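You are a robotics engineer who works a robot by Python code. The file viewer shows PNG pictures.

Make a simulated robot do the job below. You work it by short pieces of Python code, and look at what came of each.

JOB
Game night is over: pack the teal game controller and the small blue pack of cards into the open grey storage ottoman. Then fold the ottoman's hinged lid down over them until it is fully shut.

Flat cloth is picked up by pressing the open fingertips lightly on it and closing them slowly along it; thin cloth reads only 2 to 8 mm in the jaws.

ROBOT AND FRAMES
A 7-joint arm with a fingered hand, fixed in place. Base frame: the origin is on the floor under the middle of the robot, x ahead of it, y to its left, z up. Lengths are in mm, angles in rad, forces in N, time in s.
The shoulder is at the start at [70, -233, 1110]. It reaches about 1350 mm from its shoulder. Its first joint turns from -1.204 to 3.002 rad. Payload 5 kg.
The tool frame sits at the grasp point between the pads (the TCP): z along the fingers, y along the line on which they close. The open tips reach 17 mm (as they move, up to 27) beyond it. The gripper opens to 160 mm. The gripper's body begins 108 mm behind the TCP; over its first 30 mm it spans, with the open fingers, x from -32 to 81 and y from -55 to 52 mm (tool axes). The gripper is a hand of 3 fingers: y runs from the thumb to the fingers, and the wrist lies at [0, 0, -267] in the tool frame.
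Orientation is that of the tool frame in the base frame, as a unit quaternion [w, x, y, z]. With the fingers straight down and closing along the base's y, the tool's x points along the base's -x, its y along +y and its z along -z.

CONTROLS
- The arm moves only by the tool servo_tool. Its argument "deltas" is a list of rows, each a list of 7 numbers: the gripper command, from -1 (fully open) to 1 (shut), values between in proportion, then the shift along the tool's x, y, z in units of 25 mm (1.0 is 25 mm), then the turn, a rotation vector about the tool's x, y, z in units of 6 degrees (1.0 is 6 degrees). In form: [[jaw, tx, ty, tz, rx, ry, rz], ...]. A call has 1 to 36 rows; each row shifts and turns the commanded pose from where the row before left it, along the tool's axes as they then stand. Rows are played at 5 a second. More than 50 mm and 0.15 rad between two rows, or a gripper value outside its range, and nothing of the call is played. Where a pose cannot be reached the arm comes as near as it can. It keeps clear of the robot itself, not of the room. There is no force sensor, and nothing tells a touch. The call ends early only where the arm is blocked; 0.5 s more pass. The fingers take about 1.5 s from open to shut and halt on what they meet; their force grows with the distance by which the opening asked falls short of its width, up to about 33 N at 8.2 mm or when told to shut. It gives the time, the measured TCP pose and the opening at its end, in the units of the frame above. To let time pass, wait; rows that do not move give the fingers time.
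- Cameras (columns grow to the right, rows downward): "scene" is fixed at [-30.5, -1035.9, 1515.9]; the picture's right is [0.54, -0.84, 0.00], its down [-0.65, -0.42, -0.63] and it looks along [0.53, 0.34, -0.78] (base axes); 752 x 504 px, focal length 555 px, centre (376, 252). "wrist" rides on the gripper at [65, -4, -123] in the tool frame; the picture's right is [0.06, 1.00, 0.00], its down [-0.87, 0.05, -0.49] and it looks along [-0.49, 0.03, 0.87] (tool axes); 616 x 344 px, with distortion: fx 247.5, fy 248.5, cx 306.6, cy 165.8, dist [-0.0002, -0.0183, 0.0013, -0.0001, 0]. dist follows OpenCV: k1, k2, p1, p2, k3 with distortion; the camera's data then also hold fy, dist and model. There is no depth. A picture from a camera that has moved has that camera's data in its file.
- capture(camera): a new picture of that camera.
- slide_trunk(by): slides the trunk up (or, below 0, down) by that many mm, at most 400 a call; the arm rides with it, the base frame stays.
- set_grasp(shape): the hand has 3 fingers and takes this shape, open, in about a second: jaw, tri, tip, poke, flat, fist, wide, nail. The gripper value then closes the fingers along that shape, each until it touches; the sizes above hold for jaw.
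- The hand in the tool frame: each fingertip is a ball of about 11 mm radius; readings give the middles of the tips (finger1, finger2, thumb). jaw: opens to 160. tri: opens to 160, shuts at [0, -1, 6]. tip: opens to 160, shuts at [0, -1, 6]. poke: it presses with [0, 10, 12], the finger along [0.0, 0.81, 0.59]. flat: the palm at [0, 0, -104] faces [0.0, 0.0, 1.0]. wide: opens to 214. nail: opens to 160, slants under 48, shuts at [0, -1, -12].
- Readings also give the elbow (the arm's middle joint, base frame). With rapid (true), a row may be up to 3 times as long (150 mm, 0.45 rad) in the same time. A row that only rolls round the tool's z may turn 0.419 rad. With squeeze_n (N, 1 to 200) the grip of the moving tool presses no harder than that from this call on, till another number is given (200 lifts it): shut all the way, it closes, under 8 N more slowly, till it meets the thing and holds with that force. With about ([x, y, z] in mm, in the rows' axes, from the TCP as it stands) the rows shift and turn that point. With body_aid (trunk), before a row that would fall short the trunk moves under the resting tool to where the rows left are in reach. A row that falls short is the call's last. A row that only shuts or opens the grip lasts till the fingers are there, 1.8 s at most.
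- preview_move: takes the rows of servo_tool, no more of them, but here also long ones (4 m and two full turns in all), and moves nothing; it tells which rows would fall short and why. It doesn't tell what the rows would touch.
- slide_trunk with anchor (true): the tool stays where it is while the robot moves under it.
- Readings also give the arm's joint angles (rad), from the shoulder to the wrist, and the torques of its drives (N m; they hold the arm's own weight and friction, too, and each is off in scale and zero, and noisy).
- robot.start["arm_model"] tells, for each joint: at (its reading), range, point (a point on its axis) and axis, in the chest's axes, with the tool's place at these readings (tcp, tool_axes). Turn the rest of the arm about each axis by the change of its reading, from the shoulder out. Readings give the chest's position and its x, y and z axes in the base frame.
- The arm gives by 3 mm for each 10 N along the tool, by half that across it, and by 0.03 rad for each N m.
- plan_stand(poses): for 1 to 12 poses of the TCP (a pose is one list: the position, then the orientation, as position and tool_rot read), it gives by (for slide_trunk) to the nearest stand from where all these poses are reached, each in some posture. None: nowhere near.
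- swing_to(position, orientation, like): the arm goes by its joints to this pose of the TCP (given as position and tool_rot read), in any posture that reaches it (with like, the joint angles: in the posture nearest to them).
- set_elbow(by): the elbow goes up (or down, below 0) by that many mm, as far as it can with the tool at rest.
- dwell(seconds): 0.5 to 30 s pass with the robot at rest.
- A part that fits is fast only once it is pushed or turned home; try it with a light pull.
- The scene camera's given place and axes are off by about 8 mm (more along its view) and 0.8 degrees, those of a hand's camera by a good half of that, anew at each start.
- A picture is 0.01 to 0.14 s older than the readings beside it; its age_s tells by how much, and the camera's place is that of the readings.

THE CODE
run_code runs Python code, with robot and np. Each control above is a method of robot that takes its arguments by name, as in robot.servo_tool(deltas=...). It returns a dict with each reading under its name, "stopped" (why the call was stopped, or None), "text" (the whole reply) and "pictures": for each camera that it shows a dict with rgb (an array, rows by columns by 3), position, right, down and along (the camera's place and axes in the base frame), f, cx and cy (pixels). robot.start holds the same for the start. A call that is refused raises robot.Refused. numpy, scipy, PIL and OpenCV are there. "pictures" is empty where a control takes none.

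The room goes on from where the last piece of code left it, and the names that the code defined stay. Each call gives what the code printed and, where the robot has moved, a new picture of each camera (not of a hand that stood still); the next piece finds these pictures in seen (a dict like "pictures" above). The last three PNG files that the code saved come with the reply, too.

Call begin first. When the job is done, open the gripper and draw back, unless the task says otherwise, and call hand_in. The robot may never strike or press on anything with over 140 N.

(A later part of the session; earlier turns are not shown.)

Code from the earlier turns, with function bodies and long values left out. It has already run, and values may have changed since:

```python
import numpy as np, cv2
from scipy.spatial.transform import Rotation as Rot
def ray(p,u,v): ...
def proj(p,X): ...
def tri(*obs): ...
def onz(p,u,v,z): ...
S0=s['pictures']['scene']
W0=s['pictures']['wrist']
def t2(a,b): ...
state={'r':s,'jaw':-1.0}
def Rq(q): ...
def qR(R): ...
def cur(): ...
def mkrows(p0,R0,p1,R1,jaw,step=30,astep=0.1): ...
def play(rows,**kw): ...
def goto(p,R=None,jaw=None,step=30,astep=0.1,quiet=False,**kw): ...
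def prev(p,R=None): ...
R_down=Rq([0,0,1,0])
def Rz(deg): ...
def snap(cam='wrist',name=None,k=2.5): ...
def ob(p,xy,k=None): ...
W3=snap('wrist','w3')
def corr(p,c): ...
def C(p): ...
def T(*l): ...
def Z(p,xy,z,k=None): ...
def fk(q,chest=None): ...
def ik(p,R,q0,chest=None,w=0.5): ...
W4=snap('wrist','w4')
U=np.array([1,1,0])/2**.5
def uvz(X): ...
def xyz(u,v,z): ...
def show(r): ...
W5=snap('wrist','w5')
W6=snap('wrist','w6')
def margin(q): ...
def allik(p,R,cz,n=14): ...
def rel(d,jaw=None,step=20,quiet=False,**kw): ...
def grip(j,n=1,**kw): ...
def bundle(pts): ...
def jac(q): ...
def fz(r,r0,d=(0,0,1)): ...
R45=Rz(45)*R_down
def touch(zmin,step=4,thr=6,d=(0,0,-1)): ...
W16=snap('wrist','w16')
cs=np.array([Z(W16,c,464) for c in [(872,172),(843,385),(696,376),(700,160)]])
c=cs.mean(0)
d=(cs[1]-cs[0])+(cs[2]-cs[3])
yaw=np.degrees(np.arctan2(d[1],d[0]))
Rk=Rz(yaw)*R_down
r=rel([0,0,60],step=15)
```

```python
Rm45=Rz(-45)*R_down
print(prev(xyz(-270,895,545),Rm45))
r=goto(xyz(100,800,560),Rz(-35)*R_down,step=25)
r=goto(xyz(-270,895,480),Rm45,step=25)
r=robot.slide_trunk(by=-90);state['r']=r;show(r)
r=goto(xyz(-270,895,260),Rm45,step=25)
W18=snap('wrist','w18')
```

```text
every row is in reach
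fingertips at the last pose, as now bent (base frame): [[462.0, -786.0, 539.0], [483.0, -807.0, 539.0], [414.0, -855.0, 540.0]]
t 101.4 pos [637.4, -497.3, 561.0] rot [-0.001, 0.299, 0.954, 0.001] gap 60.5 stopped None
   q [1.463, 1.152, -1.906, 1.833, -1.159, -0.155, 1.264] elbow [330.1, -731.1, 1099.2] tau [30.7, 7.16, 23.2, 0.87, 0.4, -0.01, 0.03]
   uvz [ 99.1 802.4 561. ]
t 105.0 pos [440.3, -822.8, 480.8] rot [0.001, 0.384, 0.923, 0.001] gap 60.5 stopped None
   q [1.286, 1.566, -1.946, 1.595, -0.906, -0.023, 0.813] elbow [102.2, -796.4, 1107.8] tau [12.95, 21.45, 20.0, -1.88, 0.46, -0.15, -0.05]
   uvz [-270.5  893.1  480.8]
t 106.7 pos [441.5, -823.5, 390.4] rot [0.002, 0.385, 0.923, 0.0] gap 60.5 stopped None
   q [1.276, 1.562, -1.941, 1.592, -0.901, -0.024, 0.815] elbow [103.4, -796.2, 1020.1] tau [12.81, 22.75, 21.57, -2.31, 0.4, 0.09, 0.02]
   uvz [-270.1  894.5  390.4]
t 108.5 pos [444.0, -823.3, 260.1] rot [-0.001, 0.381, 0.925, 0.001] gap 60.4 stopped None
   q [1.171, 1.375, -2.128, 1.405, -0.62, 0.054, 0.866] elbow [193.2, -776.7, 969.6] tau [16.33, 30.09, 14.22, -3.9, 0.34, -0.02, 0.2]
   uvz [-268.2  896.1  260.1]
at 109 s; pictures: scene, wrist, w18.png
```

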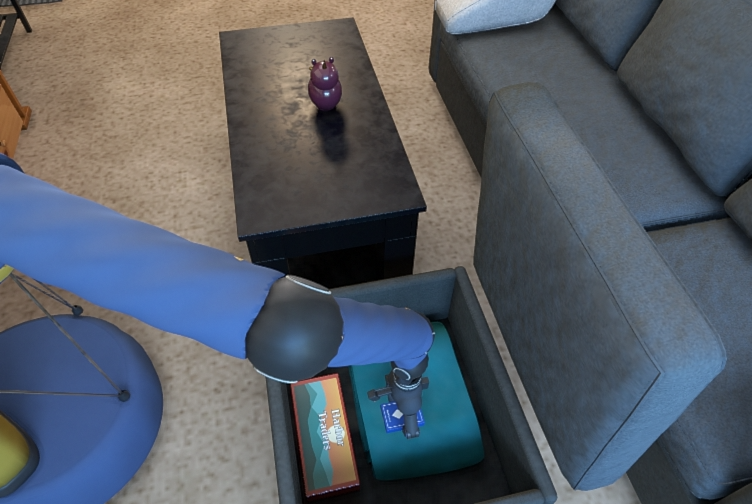

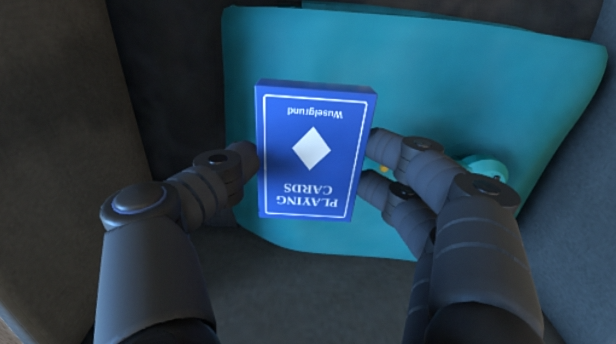

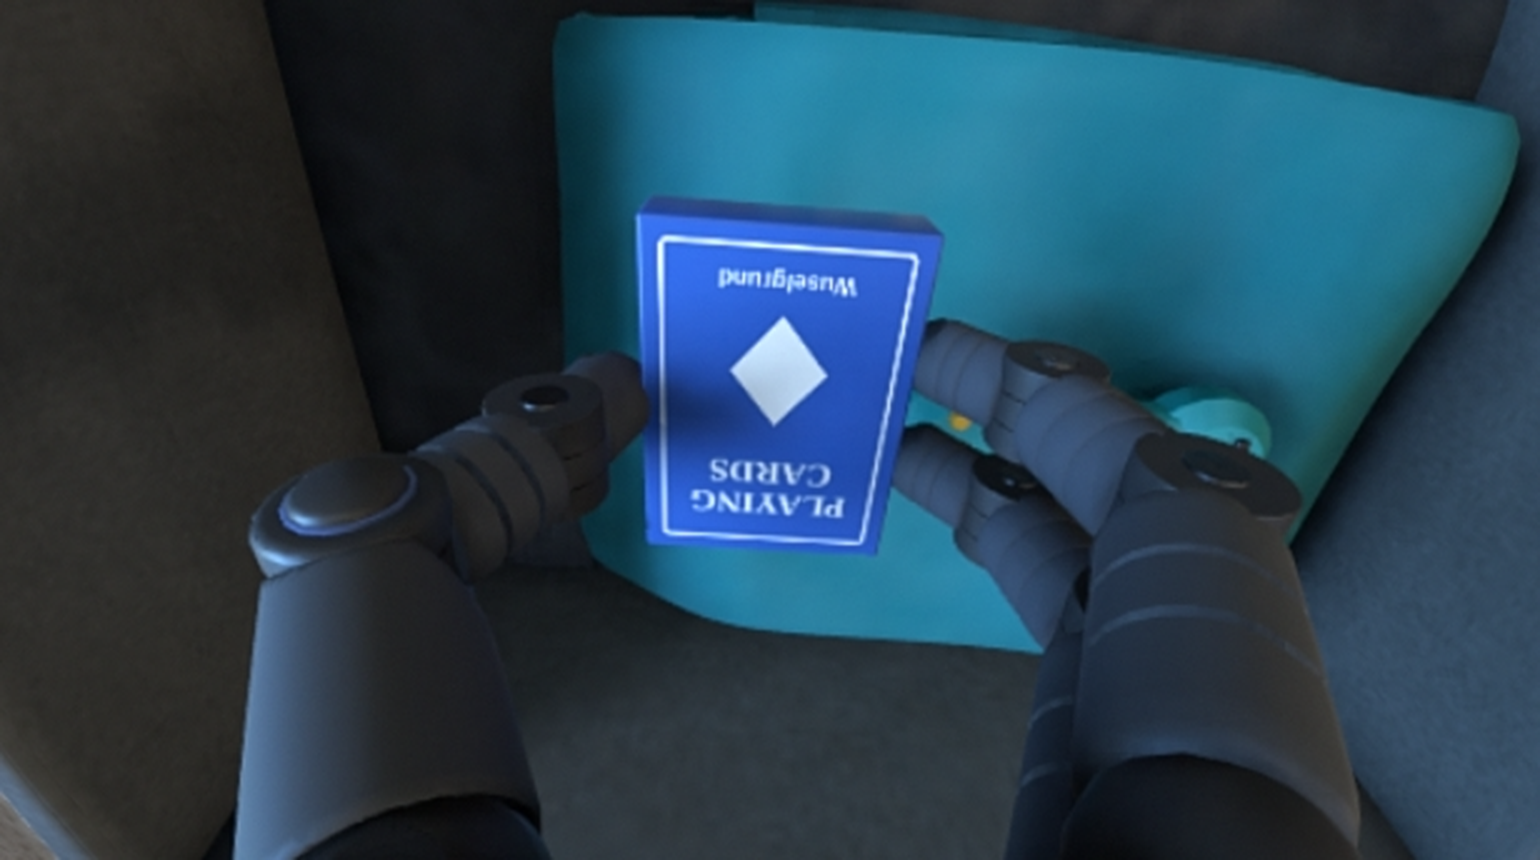

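```python
print(uvz(Z(W18,(900,30),165)),uvz(Z(W18,(560,200),150)))
r=goto(xyz(-272,882,208),Rm45,step=12)
touch(181,step=3,thr=4)
W19=snap('wrist','w19')
```

```text
[-233.2  808.9  165. ] [-348.4  871.4  150. ]
t 110.6 pos [428.1, -818.0, 209.5] rot [-0.001, 0.381, 0.925, 0.001] gap 60.4 stopped None
   q [1.065, 1.316, -2.129, 1.346, -0.517, 0.068, 0.894] elbow [209.9, -768.5, 944.4] tau [17.39, 36.49, 10.67, -5.77, 0.34, 0.04, 0.07]
   uvz [-275.7  881.1  209.5]
[428.2, -817.0, 203.5] F 1.8 lag 1.6 60.4 [17.1, 36.65, 12.86, -6.15]
[428.6, -815.7, 200.4] F -1.9 lag 1.5 60.4 [17.57, 38.78, 12.88, -5.37]
[428.2, -817.1, 196.2] F -2.0 lag 0.3 60.4 [17.73, 39.82, 11.76, -6.04]
[427.4, -818.5, 192.0] F 1.3 lag -0.9 60.4 [17.04, 38.42, 11.45, -6.17]
[427.2, -817.6, 191.7] F 4.2 lag 1.8 60.4 [16.79, 37.17, 10.65, -5.28]
contact
at 114 s; pictures: scene, wrist, w19.png
```

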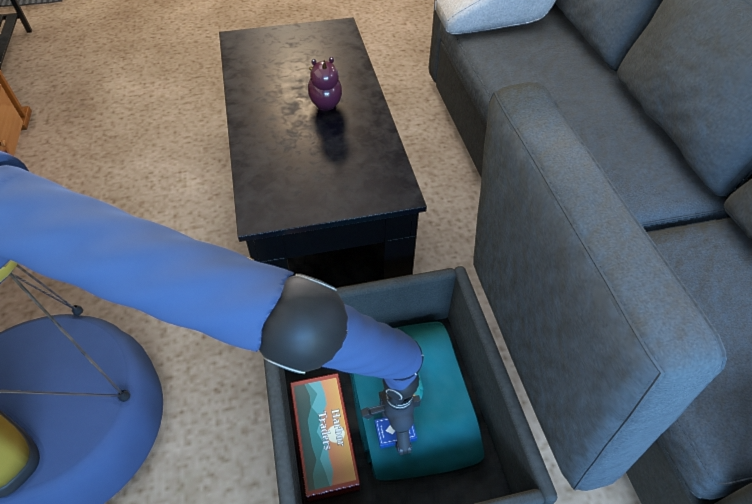

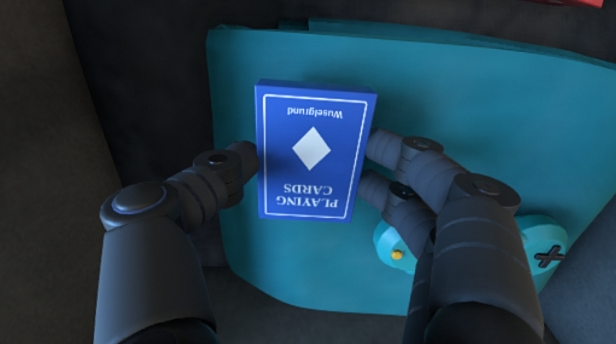

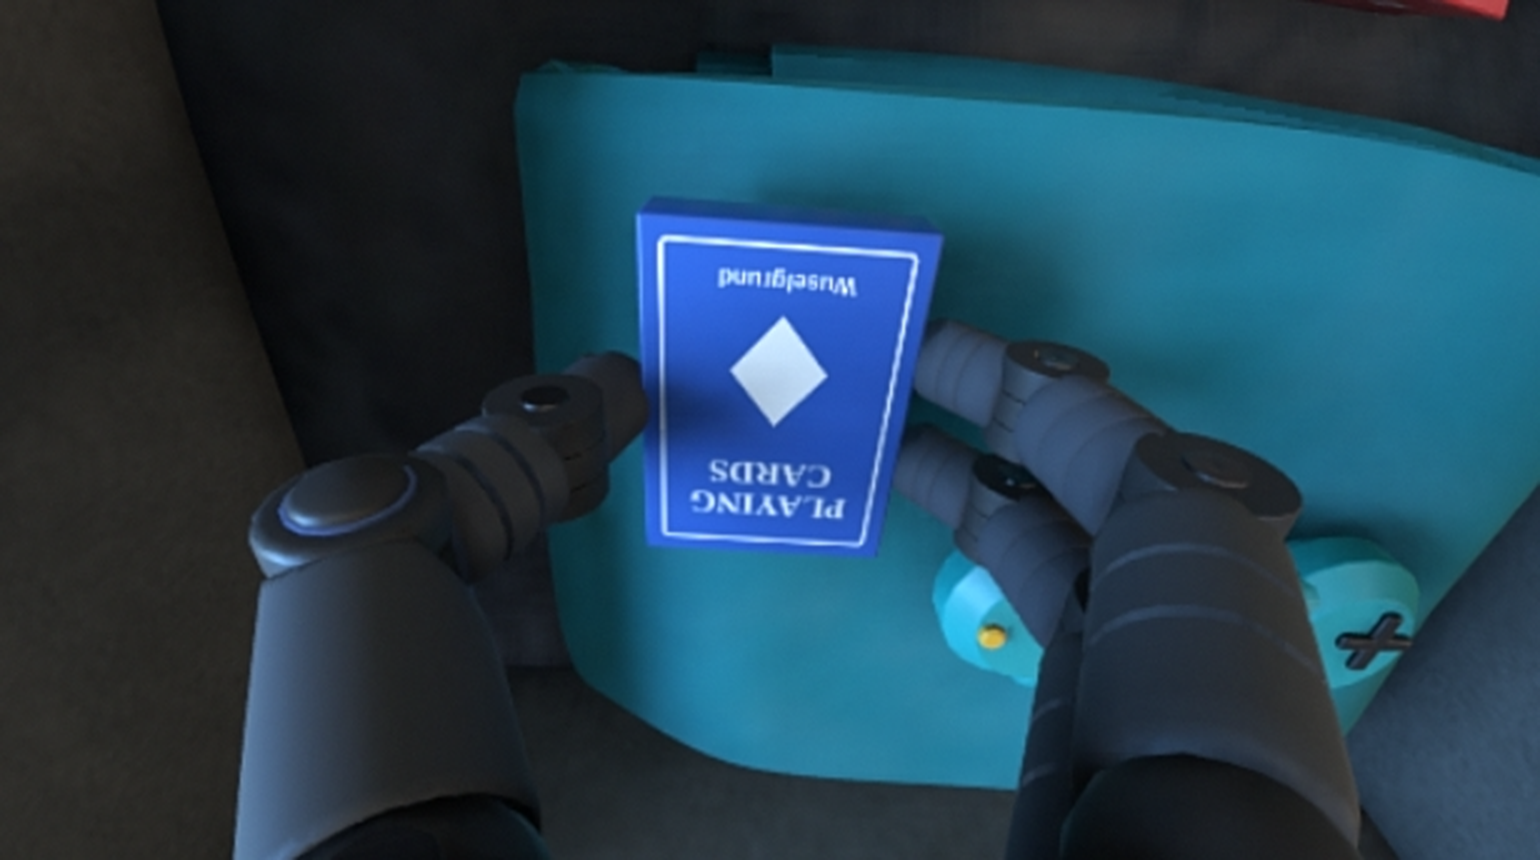

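```python
rA=state['r']
for i in range(2):
    r=rel([0,0,-3.5],quiet=True);print(r['position'],fz(r,rA),r['joint torques'][:4])
r=grip(0.1);r=grip(-0.05)
W20=snap('wrist','w20')
r=rel([0,0,40],step=10)
r=rel([0,0,150],step=25)
W21=snap('wrist','w21')
```

```text
[428.4, -816.5, 186.6] -0.17581428035039642 [15.74, 37.95, 11.12, -6.4]
[429.5, -817.5, 183.9] 0.1077281195625502 [16.4, 37.91, 9.66, -6.23]
t 116.4 pos [430.2, -817.3, 183.6] rot [0.001, 0.382, 0.924, 0.001] gap 71.4 stopped None
   q [1.021, 1.267, -2.145, 1.29, -0.461, 0.091, 0.918] elbow [231.4, -757.9, 924.6] tau [16.41, 37.76, 10.22, -4.42, 0.36, 0.08, 0.0]
   uvz [-273.7  882.1  183.6]
   tips [[15.3, 45.5, 6.5], [-14.7, 46.4, 6.6], [0.3, -48.5, 4.4]]
t 117.3 pos [430.4, -816.9, 183.8] rot [0.0, 0.382, 0.924, 0.002] gap 87.3 stopped None
   q [1.021, 1.267, -2.145, 1.29, -0.461, 0.091, 0.916] elbow [225.5, -759.6, 925.2] tau [17.07, 39.25, 9.94, -5.86, 0.37, -0.21, -0.02]
   uvz [-273.3  882.   183.8]
   tips [[14.8, 55.8, 5.7], [-15.1, 56.0, 6.9], [0.5, -53.0, 5.4]]
t 119.3 pos [428.8, -817.6, 222.9] rot [0.0, 0.38, 0.925, 0.001] gap 83.8 stopped None
   q [1.08, 1.335, -2.119, 1.37, -0.541, 0.056, 0.887] elbow [204.3, -772.7, 953.0] tau [16.41, 36.08, 13.32, -4.54, 0.5, -0.18, -0.08]
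   uvz [-274.9  881.3  222.9]
t 121.0 pos [427.5, -817.1, 372.8] rot [0.001, 0.379, 0.925, 0.0] gap 83.8 stopped None
   q [1.241, 1.56, -1.953, 1.602, -0.857, -0.03, 0.813] elbow [101.7, -795.9, 1017.2] tau [11.44, 25.41, 19.19, -3.31, 0.44, -0.03, 0.0]
   uvz [-275.5  880.1  372.8]
at 121 s; pictures: scene, wrist, w20.png, w21.png
```

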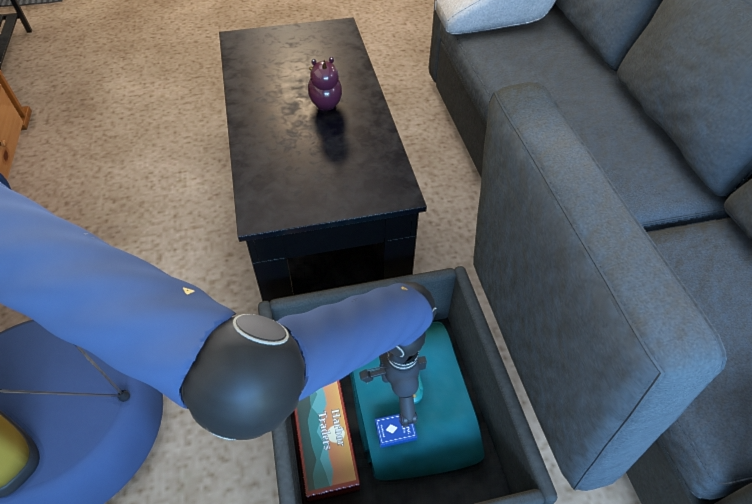

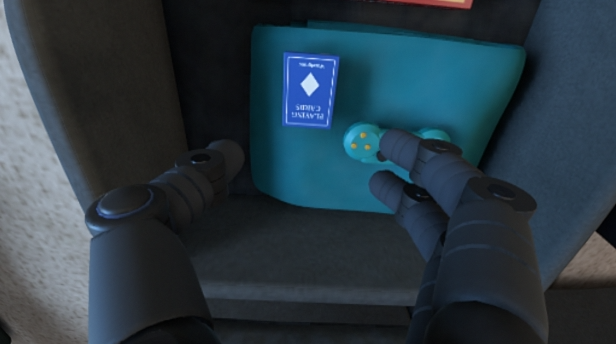

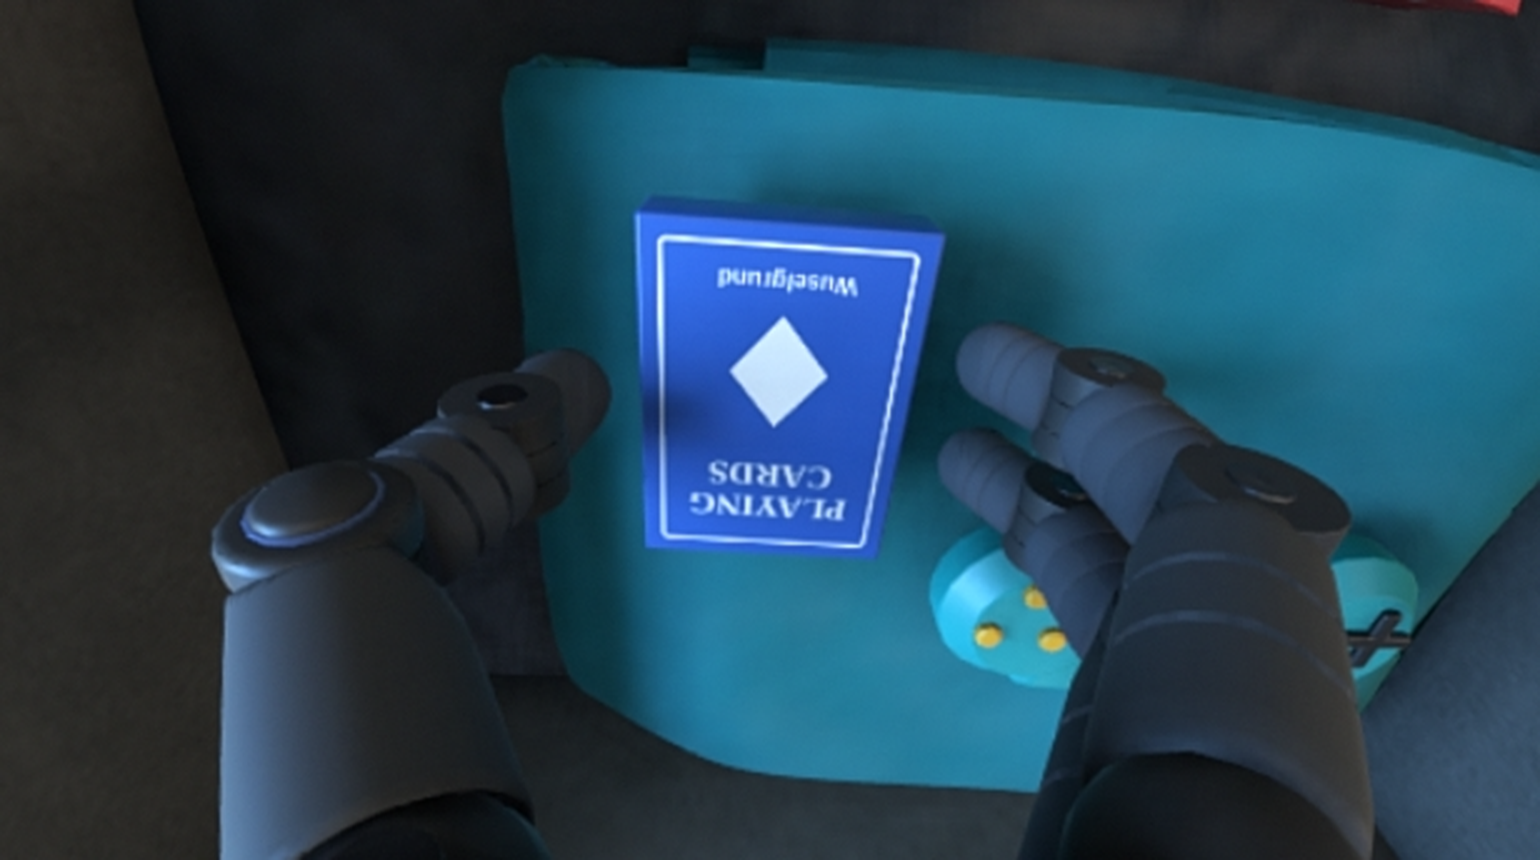

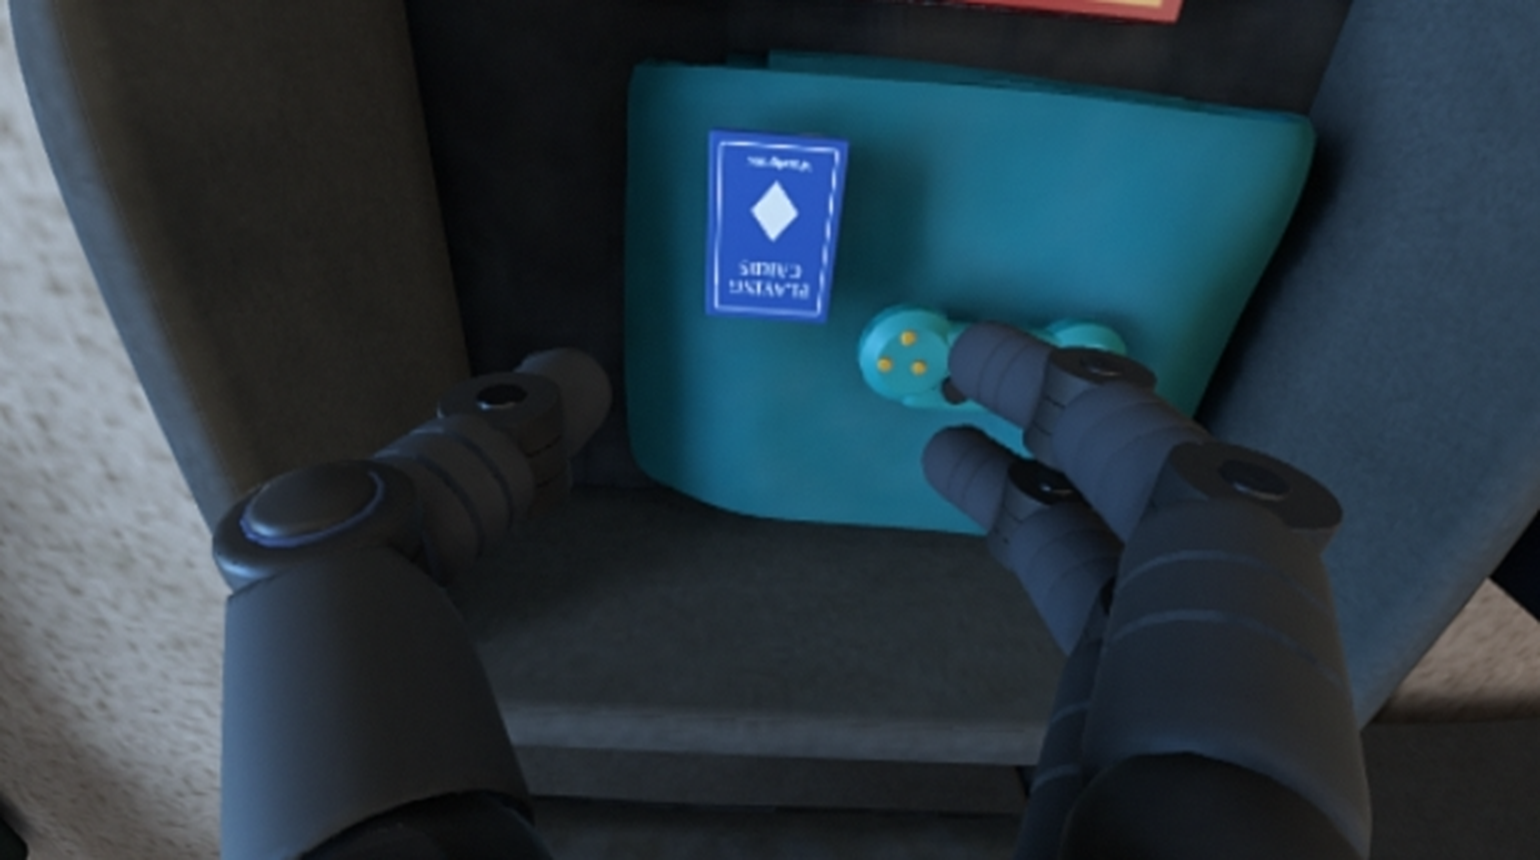

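```python
def onu(p,xy,u,k=None):
    p,a,b=ob(p,xy,k);o,d=ray(C(p),a,b);return uvz(o+d*(u-o@U)/(d@U))
for n,c in [('seam top near',(1320,745)),('seam bottom near',(1148,976)),('seam mid',(1240,860)),('outer top near',(1452,722)),('outer mid',(1350,850)),('outer bottom',(1250,950)),('bottom',(1200,975))]:
    print(n,onu(S0,c,-530),onu(S0,c,-515))
for n,c in [('seam top far',(992,185)),('outer top far',(1090,172)),('top far',(1040,166)),('bottom far',(948,525))]:
    print(n,onu(S0,c,98))
r=goto(xyz(-220,860,560),Rm45,jaw=-1,step=35)
r=robot.slide_trunk(by=300);state['r']=r;show(r)
print(prev(xyz(-215,950,1020),Rm45))
r=goto(xyz(-215,900,1020),Rm45,step=25)
W22=snap('wrist','w22')
```

```text
seam top near [-530.  1136.7  882.2] [-515.  1163.8  841.3]
seam bottom near [-530.  1182.4  354.7] [-515.  1212.4  279.9]
seam mid [-530.  1160.2  677. ] [-515.  1188.8  622.9]
outer top near [-530.  1235.2  872.9] [-515.  1268.7  831.4]
outer mid [-530.  1274.6  635.4] [-515.  1310.5  578.6]
outer bottom [-530.  1292.   361.2] [-515.  1329.1  286.8]
bottom [-530.  1257.9  301.1] [-515.  1292.8  222.8]
seam top far [  98.  1153.3  860. ]
outer top far [  98.  1257.3  860.3]
top far [  98.  1200.6  875.2]
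bottom far [  98.  1192.8  298.2]
t 122.8 pos [454.5, -764.7, 558.8] rot [0.0, 0.386, 0.923, 0.0] gap 159.6 stopped None
   q [1.4, 1.681, -1.665, 1.843, -1.311, -0.058, 0.944] elbow [42.2, -793.5, 1037.4] tau [9.63, 13.75, 24.83, -1.19, 0.29, 0.0, -0.04]
   uvz [-219.3  862.1  558.8]
t 126.8 pos [456.3, -765.0, 858.7] rot [-0.001, 0.386, 0.923, 0.0] gap 159.6 stopped None
   q [1.447, 1.679, -1.714, 1.843, -1.312, -0.063, 0.946] elbow [43.5, -796.5, 1339.8] tau [9.41, 10.09, 24.93, -0.98, 0.43, 0.09, 0.05]
   uvz [-218.3  863.6  858.7]
every row is in reach
fingertips at the last pose, as now bent (base frame): [[573.0, -748.0, 1015.0], [594.0, -769.0, 1015.0], [453.0, -889.0, 1016.0]]
t 130.3 pos [483.0, -786.1, 1022.8] rot [0.002, 0.383, 0.924, -0.002] gap 159.6 stopped None
   q [0.52, 1.761, -0.592, 1.826, -1.466, 0.133, 0.949] elbow [53.3, -790.7, 1424.9] tau [11.04, 64.61, 24.71, -5.08, 0.41, -0.02, 0.07]
   uvz [-214.3  897.4 1022.8]
at 130 s; pictures: scene, wrist, w22.png
```

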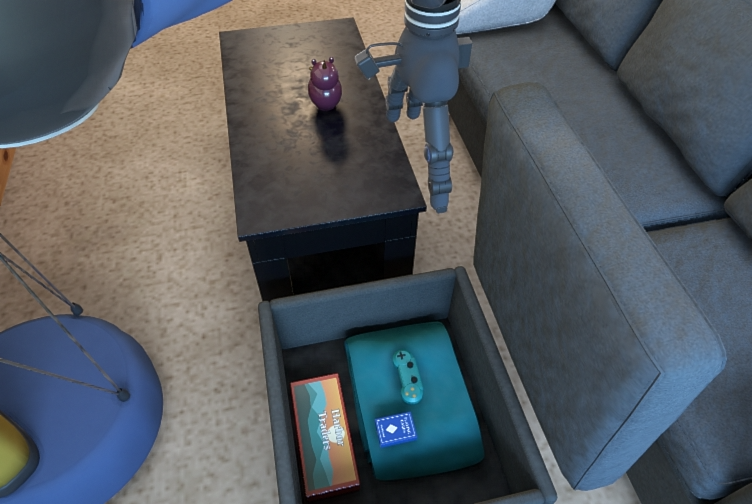

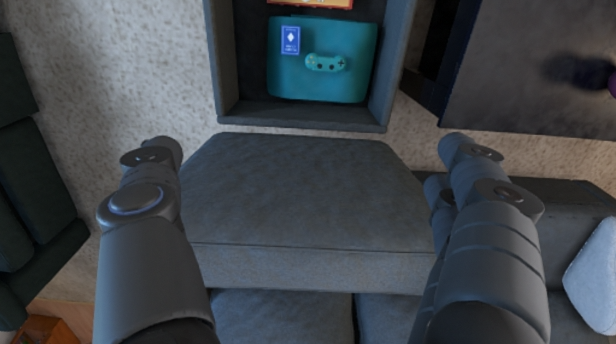

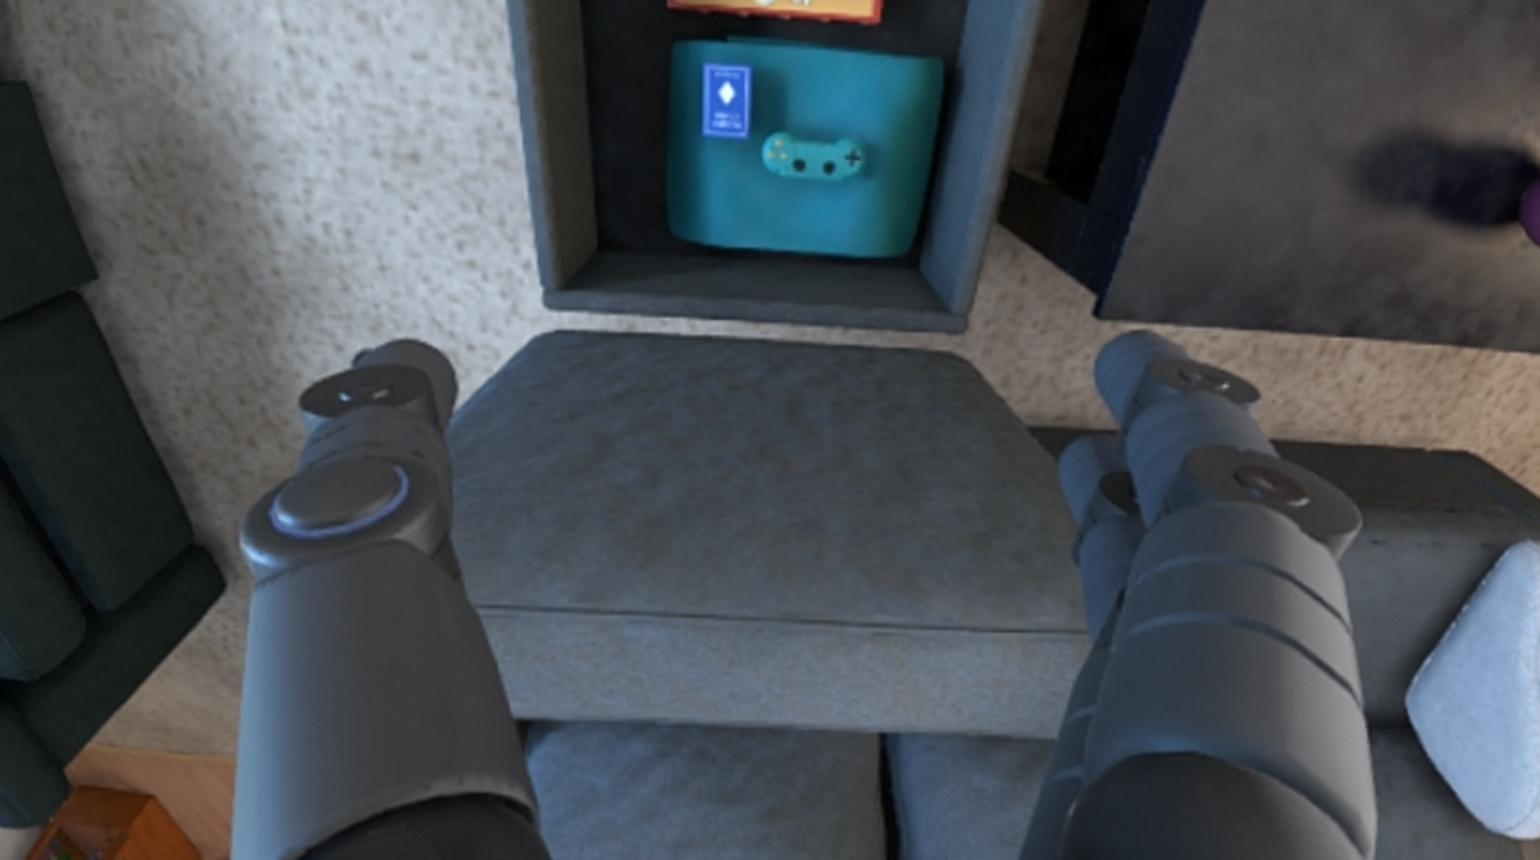

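```python
def plane_line(p,a,b):
    # line parallel to u: ray in the (v,z) plane
    out=[]
    for c in (a,b):
        pp,x,y=ob(p,c);o,d=ray(C(pp),x,y);out.append((uvz(o)[1:],uvz(d)[1:]/np.linalg.norm(uvz(d)[1:])))
    return out
def vz(*ls):
    A=np.zeros((2,2));b=np.zeros(2);L=[]
    for l in ls:
        for o,d in plane_line(*l):
            M=np.eye(2)-np.outer(d,d);A+=M;b+=M@o;L.append((o,M))
    X=np.linalg.solve(A,b);return X,[round(float(np.linalg.norm(M@(X-o))),1) for o,M in L]
print('seam',*vz((W22,(500,608),(1060,631)),(S0,(1010,215),(1310,733)),(W0,(20,333),(600,708))))
print('outer',*vz((W22,(530,718),(1040,738)),(S0,(1110,203),(1430,668)),(W0,(10,467),(235,606))))
print('bottom',*vz((W22,(570,332),(930,351)),(W6,(550,505),(950,525)),(S0,(955,555),(1120,935)),(W0,(340,113),(660,400))))
print('rim outer',*vz((W22,(570,308),(930,329)),(W6,(550,478),(950,498)),(S0,(940,560),(1100,960)),(W0,(360,98),(680,392))))
print('rim front outer',*vz((W4,(985,20),(935,280)),(W5,(1040,20),(920,510)),(S0,(520,640),(558,990))))
for z in (100,200): print('base',z,Z(W4,(1130,240),z),Z(W4,(1293,157),z+60),Z(W5,(1330,226),z))
H=np.array([1186.,282.])
def lidpose(th,u,rad=560,nrm=65,tilt=0):
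    t=np.radians(th);a=np.array([-np.cos(t),np.sin(t)]);n=np.array([np.sin(t),np.cos(t)])
    c=H+a*rad+n*nrm
    R=Rot.from_rotvec(U*np.radians(-(90-th-tilt)))*R45
    return xyz(u,c[0],c[1]),R
p,R=lidpose(0,-200);print(uvz(p),uvz(R.apply([0,0,100])),uvz(R.apply([0,100,0])))
```

```text
seam [1148.8  863.8] [0.8, 2.2, 1.9, 1.5, 2.1, 1.0]
outer [1239.2  880.4] [1.9, 0.5, 0.1, 0.3, 0.8, 1.5]
bottom [1184.5  317.4] [5.1, 0.5, 0.5, 1.6, 6.0, 1.7, 3.9, 3.2]
rim outer [1167.4  280.9] [0.2, 3.2, 1.5, 1.5, 1.6, 1.0, 3.9, 3.4]
rim front outer [594.1 276.5] [1.3, 1.2, 0.4, 0.4, 0.8, 0.7]
base 100 [ 265.1 -175.   100. ] [ 108.  -177.8  160. ] [-124.9 -279.   100. ]
base 200 [ 292.3 -233.6  200. ] [ 160.1 -241.1  260. ] [ -72.  -354.5  200. ]
[-200.  626.  347.] [ -0. 100.   0.] [  -0.   -0. -100.]
at 130 s; pictures: none, as the robot has not moved
```

```python
np.set_printoptions(precision=2,suppress=True,linewidth=170)
def arc(u,cz,q0,tiltf=lambda th:0,ths=(85,75,65,55,45,35,25,15,5),flip=False,w=3):
    q=np.array(q0,float)
    for th in ths:
        p,R=lidpose(th,u,tilt=tiltf(th))
        if flip:R=R*Rot.from_euler('z',np.pi)
        ch=np.array([4,-4,cz(th) if callable(cz) else cz])
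        q,e=ik(p,R,q,ch,w=w);J=fk(q,ch)[2]
        print(th,q,'e %.0f m %.2f'%(e,margin(q)),'elbow',J[3].round(),'w5',uvz(J[4]).round())
for u in (-100,-300):
  for cz in (1300,1100):
    print('u',u,'cz',cz)
    arc(u,cz,[1.2,1.4,-1.5,1.2,-1.2,0,-0.5])
```

```text
u -100 cz 1300
85 [ 1.59  1.04 -1.99  0.72 -1.23  0.26 -1.04] e 0 m 0.24 elbow [ 388. -697. 1295.] w5 [ -79. 1158. 1201.]
75 [ 1.43  1.35 -1.65  1.37 -1.17 -0.17 -0.78] e 0 m 0.29 elbow [ 229. -771. 1280.] w5 [-111. 1022. 1190.]
65 [ 0.91  1.5  -1.2   1.76 -1.04 -0.46 -0.61] e 0 m 0.42 elbow [ 140. -789. 1270.] w5 [-124.  891. 1150.]
55 [ 0.3   1.56 -0.82  2.02 -0.79 -0.77 -0.54] e 0 m 0.49 elbow [ 106. -792. 1282.] w5 [-134.  772. 1084.]
45 [ 0.15  1.53 -0.99  2.15 -0.21 -1.12 -0.84] e 0 m 0.37 elbow [ 101. -791. 1255.] w5 [-163.  659.  982.]
35 [-0.51  0.97 -0.47  2.09  1.08 -1.   -2.37] e 0 m 0.39 elbow [ -58. -687.  999.] w5 [-155.  472.  792.]
25 [-0.6   0.51 -0.26  1.93  1.02 -0.51 -2.64] e 0 m 0.36 elbow [-177. -497.  873.] w5 [-122.  373.  688.]
15 [-0.56  0.31 -0.26  1.64  1.03 -0.11 -2.59] e 0 m 0.42 elbow [-182. -396.  827.] w5 [-105.  311.  574.]
5 [-0.43  0.12 -0.17  1.21  1.05  0.31 -2.44] e 0 m 0.41 elbow [-125. -295.  779.] w5 [-81. 281. 449.]
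u -100 cz 1100
85 [ 1.99  1.   -2.3   0.75 -1.4   0.38 -1.06] e 0 m 0.06 elbow [ 380. -688. 1214.] w5 [ -69. 1154. 1197.]
75 [ 2.07  1.34 -2.04  1.4  -1.44 -0.08 -0.75] e 0 m 0.03 elbow [ 219. -770. 1167.] w5 [-105. 1016. 1190.]
65 [ 1.54  1.54 -1.44  1.83 -1.45 -0.35 -0.54] e 0 m 0.02 elbow [ 127. -791. 1109.] w5 [-117.  883. 1151.]
55 [-0.04  1.96 -0.36  2.18 -0.89 -0.49 -0.24] e 0 m 0.34 elbow [ 115. -755. 1303.] w5 [-111.  752. 1089.]
45 [-0.12  1.87 -0.43  2.37 -0.87 -0.94 -0.14] e 0 m 0.14 elbow [ 123. -772. 1248.] w5 [-110.  661. 1005.]
35 [ 0.83  1.52 -1.47  2.44 -1.26 -1.45  0.13] e 1 m 0.08 elbow [ 122. -790. 1065.] w5 [-87. 590. 892.]
25 [ 0.68  1.35 -1.66  2.35 -1.06 -1.9   0.14] e 0 m 0.11 elbow [ 170. -771.  979.] w5 [-88. 529. 758.]
15 [ 1.18  1.01 -2.57  2.18 -0.46 -2.01  0.1 ] e 32 m 0.00 elbow [ 352. -696.  954.] w5 [-88. 494. 644.]
5 [ 1.    0.82 -2.57  1.93 -0.27 -2.01  0.08] e 73 m 0.00 elbow [ 388. -631.  863.] w5 [-87. 476. 525.]
u -300 cz 1300
85 [ 1.55  1.18 -1.99  0.58 -1.23  0.34 -1.31] e 0 m 0.24 elbow [ 319. -736. 1285.] w5 [-270. 1163. 1199.]
75 [ 0.67  1.56 -0.93  1.32 -1.1  -0.07 -1.03] e 0 m 0.37 elbow [ 112. -792. 1291.] w5 [-306. 1014. 1189.]
65 [ 0.29  1.81 -0.97  1.74 -0.59 -0.2  -0.73] e 0 m 0.75 elbow [  62. -783. 1411.] w5 [-312.  869. 1148.]
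55 [ 0.22  1.87 -1.18  1.98 -0.19 -0.52 -0.74] e 0 m 0.54 elbow [  57. -777. 1437.] w5 [-331.  747. 1083.]
45 [-0.02  1.78 -1.28  2.08  0.4  -0.83 -1.02] e 0 m 0.44 elbow [  84. -787. 1386.] w5 [-359.  628.  983.]
35 [-0.24  1.5  -1.28  2.01  1.16 -0.91 -1.64] e 0 m 0.31 elbow [  64. -789. 1227.] w5 [-374.  496.  838.]
25 [-0.91  0.75 -0.18  1.87  0.98 -0.44 -2.21] e 0 m 0.24 elbow [-231. -612. 1021.] w5 [-332.  377.  705.]
15 [-0.78  0.43 -0.11  1.59  0.95 -0.03 -2.31] e 0 m 0.37 elbow [-260. -463.  911.] w5 [-302.  313.  581.]
5 [-0.58  0.21 -0.01  1.16  0.97  0.41 -2.24] e 0 m 0.50 elbow [-195. -349.  821.] w5 [-271.  284.  449.]
u -300 cz 1100
85 [ 2.    1.14 -2.29  0.56 -1.46  0.35 -1.39] e 0 m 0.00 elbow [ 317. -730. 1191.] w5 [-268. 1165. 1199.]
75 [ 2.68  1.53 -2.57  1.26 -1.47 -0.11 -1.08] e 17 m 0.00 elbow [ 121. -791. 1132.] w5 [-304. 1032. 1183.]
65 [ 0.41  2.02 -0.83  1.82 -0.82 -0.02 -0.69] e 0 m 0.55 elbow [   9. -748. 1315.] w5 [-301.  857. 1145.]
55 [ 0.82  2.06 -1.24  2.11 -0.71 -0.38 -0.7 ] e 0 m 0.40 elbow [ -89. -743. 1272.] w5 [-322.  736. 1083.]
45 [ 0.5   2.12 -1.42  2.31 -0.06 -0.71 -0.85] e 0 m 0.21 elbow [ -48. -728. 1337.] w5 [-346.  625.  992.]
35 [ 0.25  1.88 -1.71  2.35  1.04 -0.91 -1.58] e 0 m 0.16 elbow [  34. -777. 1233.] w5 [-374.  498.  842.]
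25 [ 0.95  1.66 -2.57  2.26  1.47 -0.79 -1.94] e 37 m 0.00 elbow [  29. -792. 1097.] w5 [-382.  425.  733.]
15 [-0.99  0.22  0.29  2.09  0.59 -0.15 -2.57] e 0 m 0.16 elbow [-365. -364.  774.] w5 [-308.  311.  571.]
5 [-0.88  0.29  0.05  1.77  0.92  0.15 -2.45] e 0 m 0.27 elbow [-319. -393.  731.] w5 [-291.  276.  438.]
at 130 s; pictures: none, as the robot has not moved
```

```python
print(state['r']['chest position'])
UL=-130
p,R=lidpose(85.5,UL,rad=660,nrm=60);print(uvz(p))
print(prev(xyz(UL,1050,990),R45))
r=goto(xyz(UL,1050,990),R45,step=20,astep=0.08)
print(r['chest position'])
print(prev(p,R))
r=goto(p,R,step=15)
print(r['chest position'])
W23=snap('wrist','w23');S23=snap('scene','s23',2)
```

```text
[2.3, -10.1, 1335.7]
[-130.   1194.03  944.67]
every row is in reach
fingertips at the last pose, as now bent (base frame): [[577.0, -782.0, 982.0], [598.0, -761.0, 982.0], [717.0, -902.0, 982.0]]
t 134.8 pos [651.8, -835.2, 986.6] rot [-0.002, -0.383, 0.924, 0.002] gap 159.6 stopped None
   q [-0.63, 2.121, 0.007, 1.456, -0.92, 0.506, -0.543] elbow [269.4, -711.3, 1551.1] tau [25.46, 58.84, 16.57, -13.98, 0.34, -0.02, -0.1]
   uvz [-129.68 1051.47  986.6 ]
[5.7, -8.2, 1334.9]
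every row is in reach
fingertips at the last pose, as now bent (base frame): [[678.0, -884.0, 932.0], [699.0, -863.0, 932.0], [818.0, -1003.0, 947.0]]
t 137.3 pos [752.9, -935.5, 944.9] rot [0.016, -0.383, 0.923, -0.035] gap 159.6 stopped None
   q [-1.019, 2.213, 0.131, 1.033, -0.733, 0.67, -0.574] elbow [381.3, -680.4, 1482.6] tau [34.35, 37.22, 10.98, -18.34, 0.61, 0.02, 0.14]
   uvz [-129.12 1193.88  944.9 ]
[5.9, -8.4, 1335.0]
at 137 s; pictures: scene, wrist, w23.png, s23.png
```

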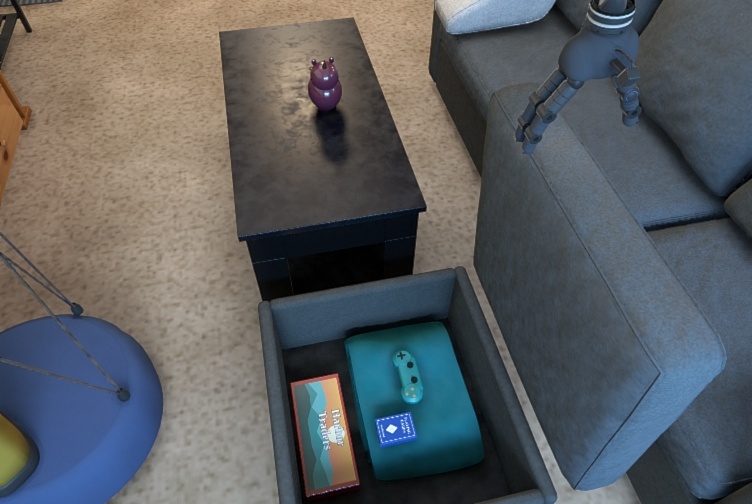

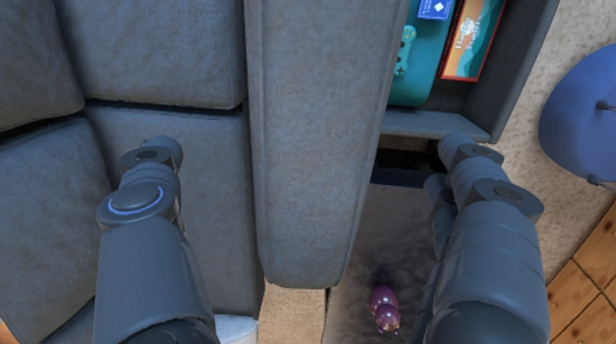

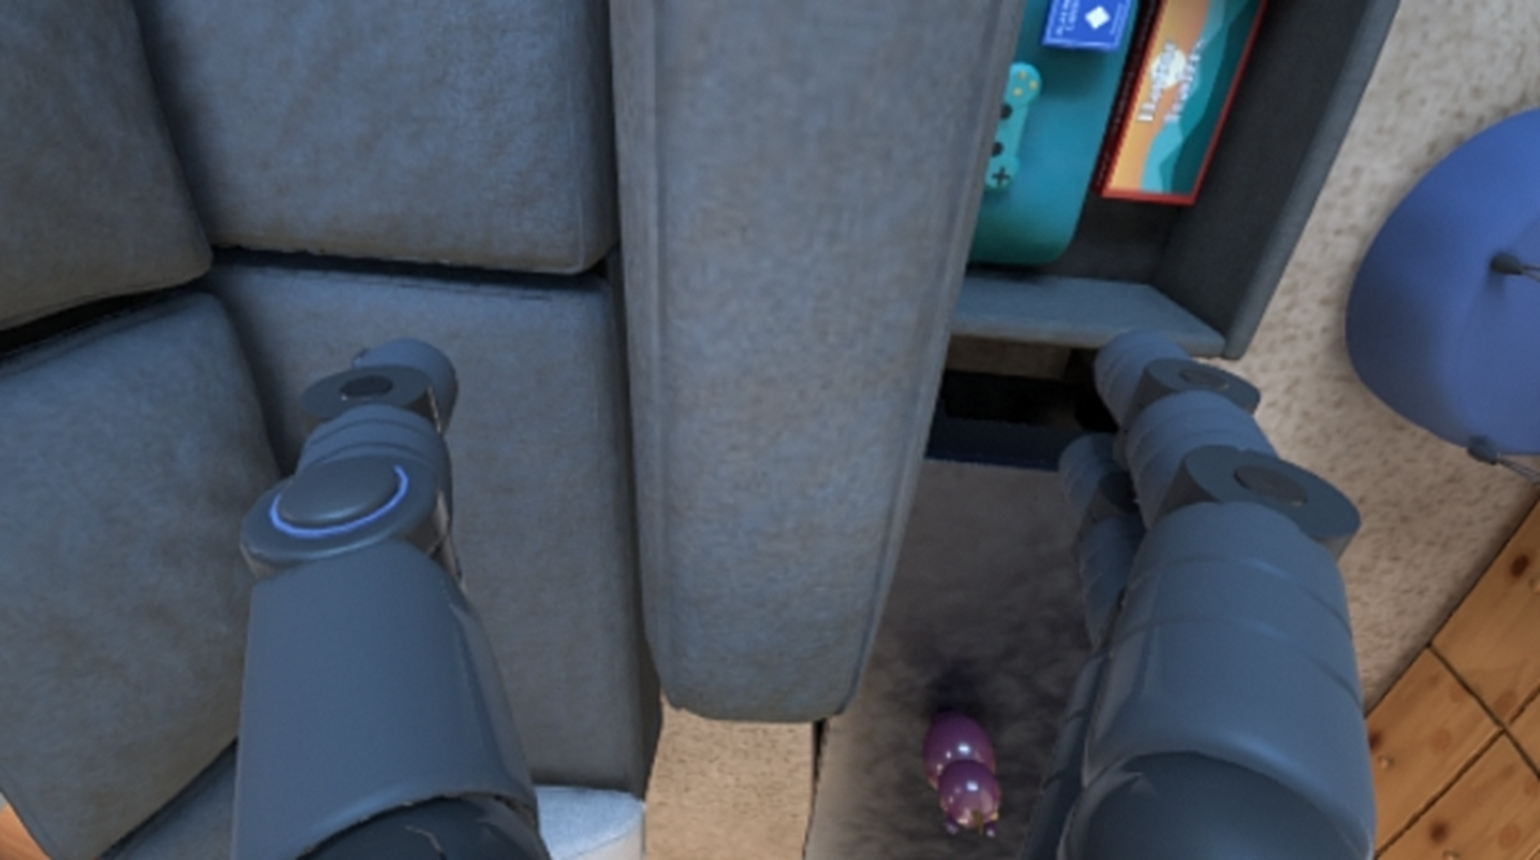

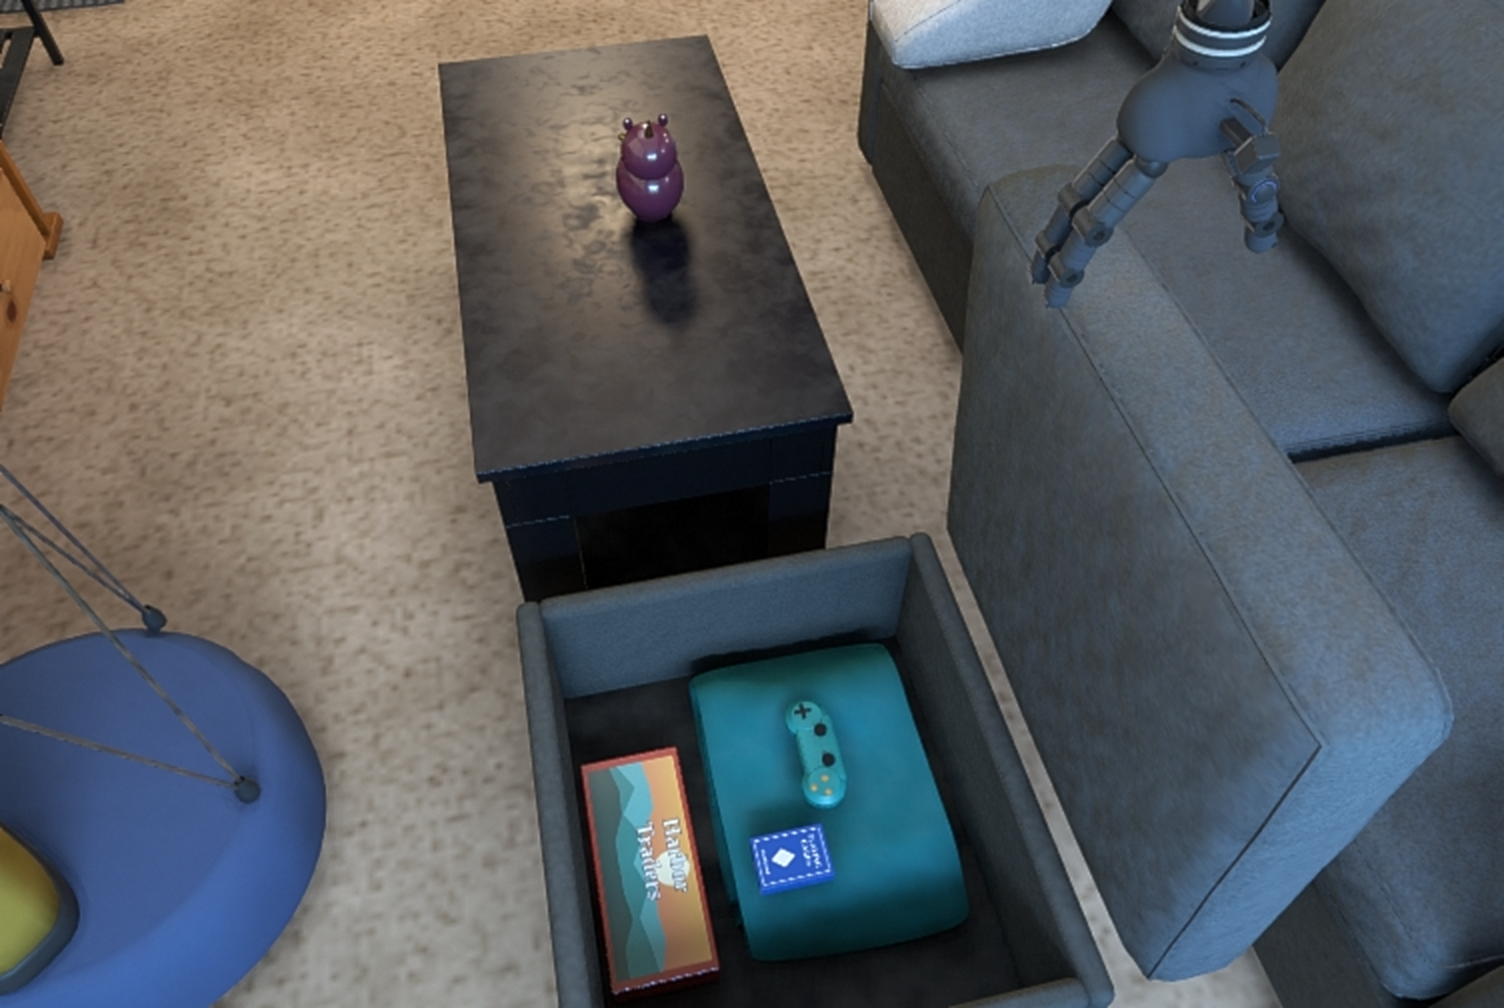

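```python
for c in [(610,10),(630,340),(648,630),(1020,10),(948,340),(875,640)]: print(c,uvz(Z(W23,c,855)))
def path_rows(poses,jaw,step=30,astep=0.1):
    p0,R0=cur();rows=[]
    for p,R in poses:
        rows+=mkrows(p0,R0,p,R,jaw,step,astep);p0,R0=np.array(p),R
    return rows
RAD=555;NRM=57
poses=[lidpose(85.5,UL,RAD,NRM)]+[lidpose(th,UL,RAD,NRM) for th in np.arange(82,1,-3.5)]
rows=path_rows(poses,-1,45,0.14);print(len(rows))
print(robot.preview_move(deltas=rows)['text'])
arc(UL,1335,state['r']['joint angles'],w=1)
```

```text
(610, 10) [-214.64 1257.53  855.  ]
(630, 340) [-104.93 1256.01  855.  ]
(648, 630) [  60.45 1253.78  855.  ]
(1020, 10) [-222.62 1134.47  855.  ]
(948, 340) [-117.29 1133.6   855.  ]
(875, 640) [  49.18 1135.51  855.  ]
27
would fall short: row 3, 16, 17, 18, 19, 20, 21, 22, 23, 24, 25, 26, 27 (row 3: joint 1 at its end (1 is at the shoulder); short by 34.0 mm and 0.0 rad; another posture of the arm reaches the last pose; with body_aid the robot looks for a place from which the rows are in reach)
fingertips at the last pose, as now bent (base frame): [[348.0, -556.0, 260.0], [369.0, -534.0, 260.0], [361.0, -547.0, 444.0]]
85 [-1.15  2.28 -0.09  1.06 -0.26  0.65 -0.24] e 20 m 0.00 elbow [ 421. -657. 1454.] w5 [-123. 1092. 1189.]
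75 [-0.94  2.06  0.1   1.43 -0.58  0.16 -0.44] e 0 m 0.22 elbow [ 308. -725. 1468.] w5 [-124.  998. 1184.]
65 [-0.73  1.85  0.04  1.76 -0.64 -0.31 -0.47] e 0 m 0.42 elbow [ 204. -770. 1431.] w5 [-143.  881. 1151.]
55 [ 0.23  1.59 -0.87  1.99 -0.62 -0.76 -0.62] e 0 m 0.53 elbow [ 101. -793. 1326.] w5 [-168.  769. 1083.]
45 [ 0.09  1.53 -1.05  2.09  0.03 -1.08 -0.99] e 0 m 0.42 elbow [  96. -791. 1286.] w5 [-199.  648.  976.]
35 [-0.44  1.09 -0.67  2.02  1.09 -0.98 -2.16] e 0 m 0.38 elbow [ -19. -721. 1075.] w5 [-195.  478.  804.]
25 [-0.61  0.55 -0.3   1.84  1.02 -0.48 -2.53] e 0 m 0.45 elbow [-175. -518.  921.] w5 [-155.  373.  693.]
15 [-0.56  0.32 -0.26  1.54  1.02 -0.07 -2.5 ] e 0 m 0.44 elbow [-179. -401.  863.] w5 [-134.  312.  578.]
5 [-0.4   0.11 -0.12  1.07  1.04  0.39 -2.36] e 0 m 0.43 elbow [-108. -290.  807.] w5 [-105.  283.  452.]
at 137 s; pictures: scene, wrist
```

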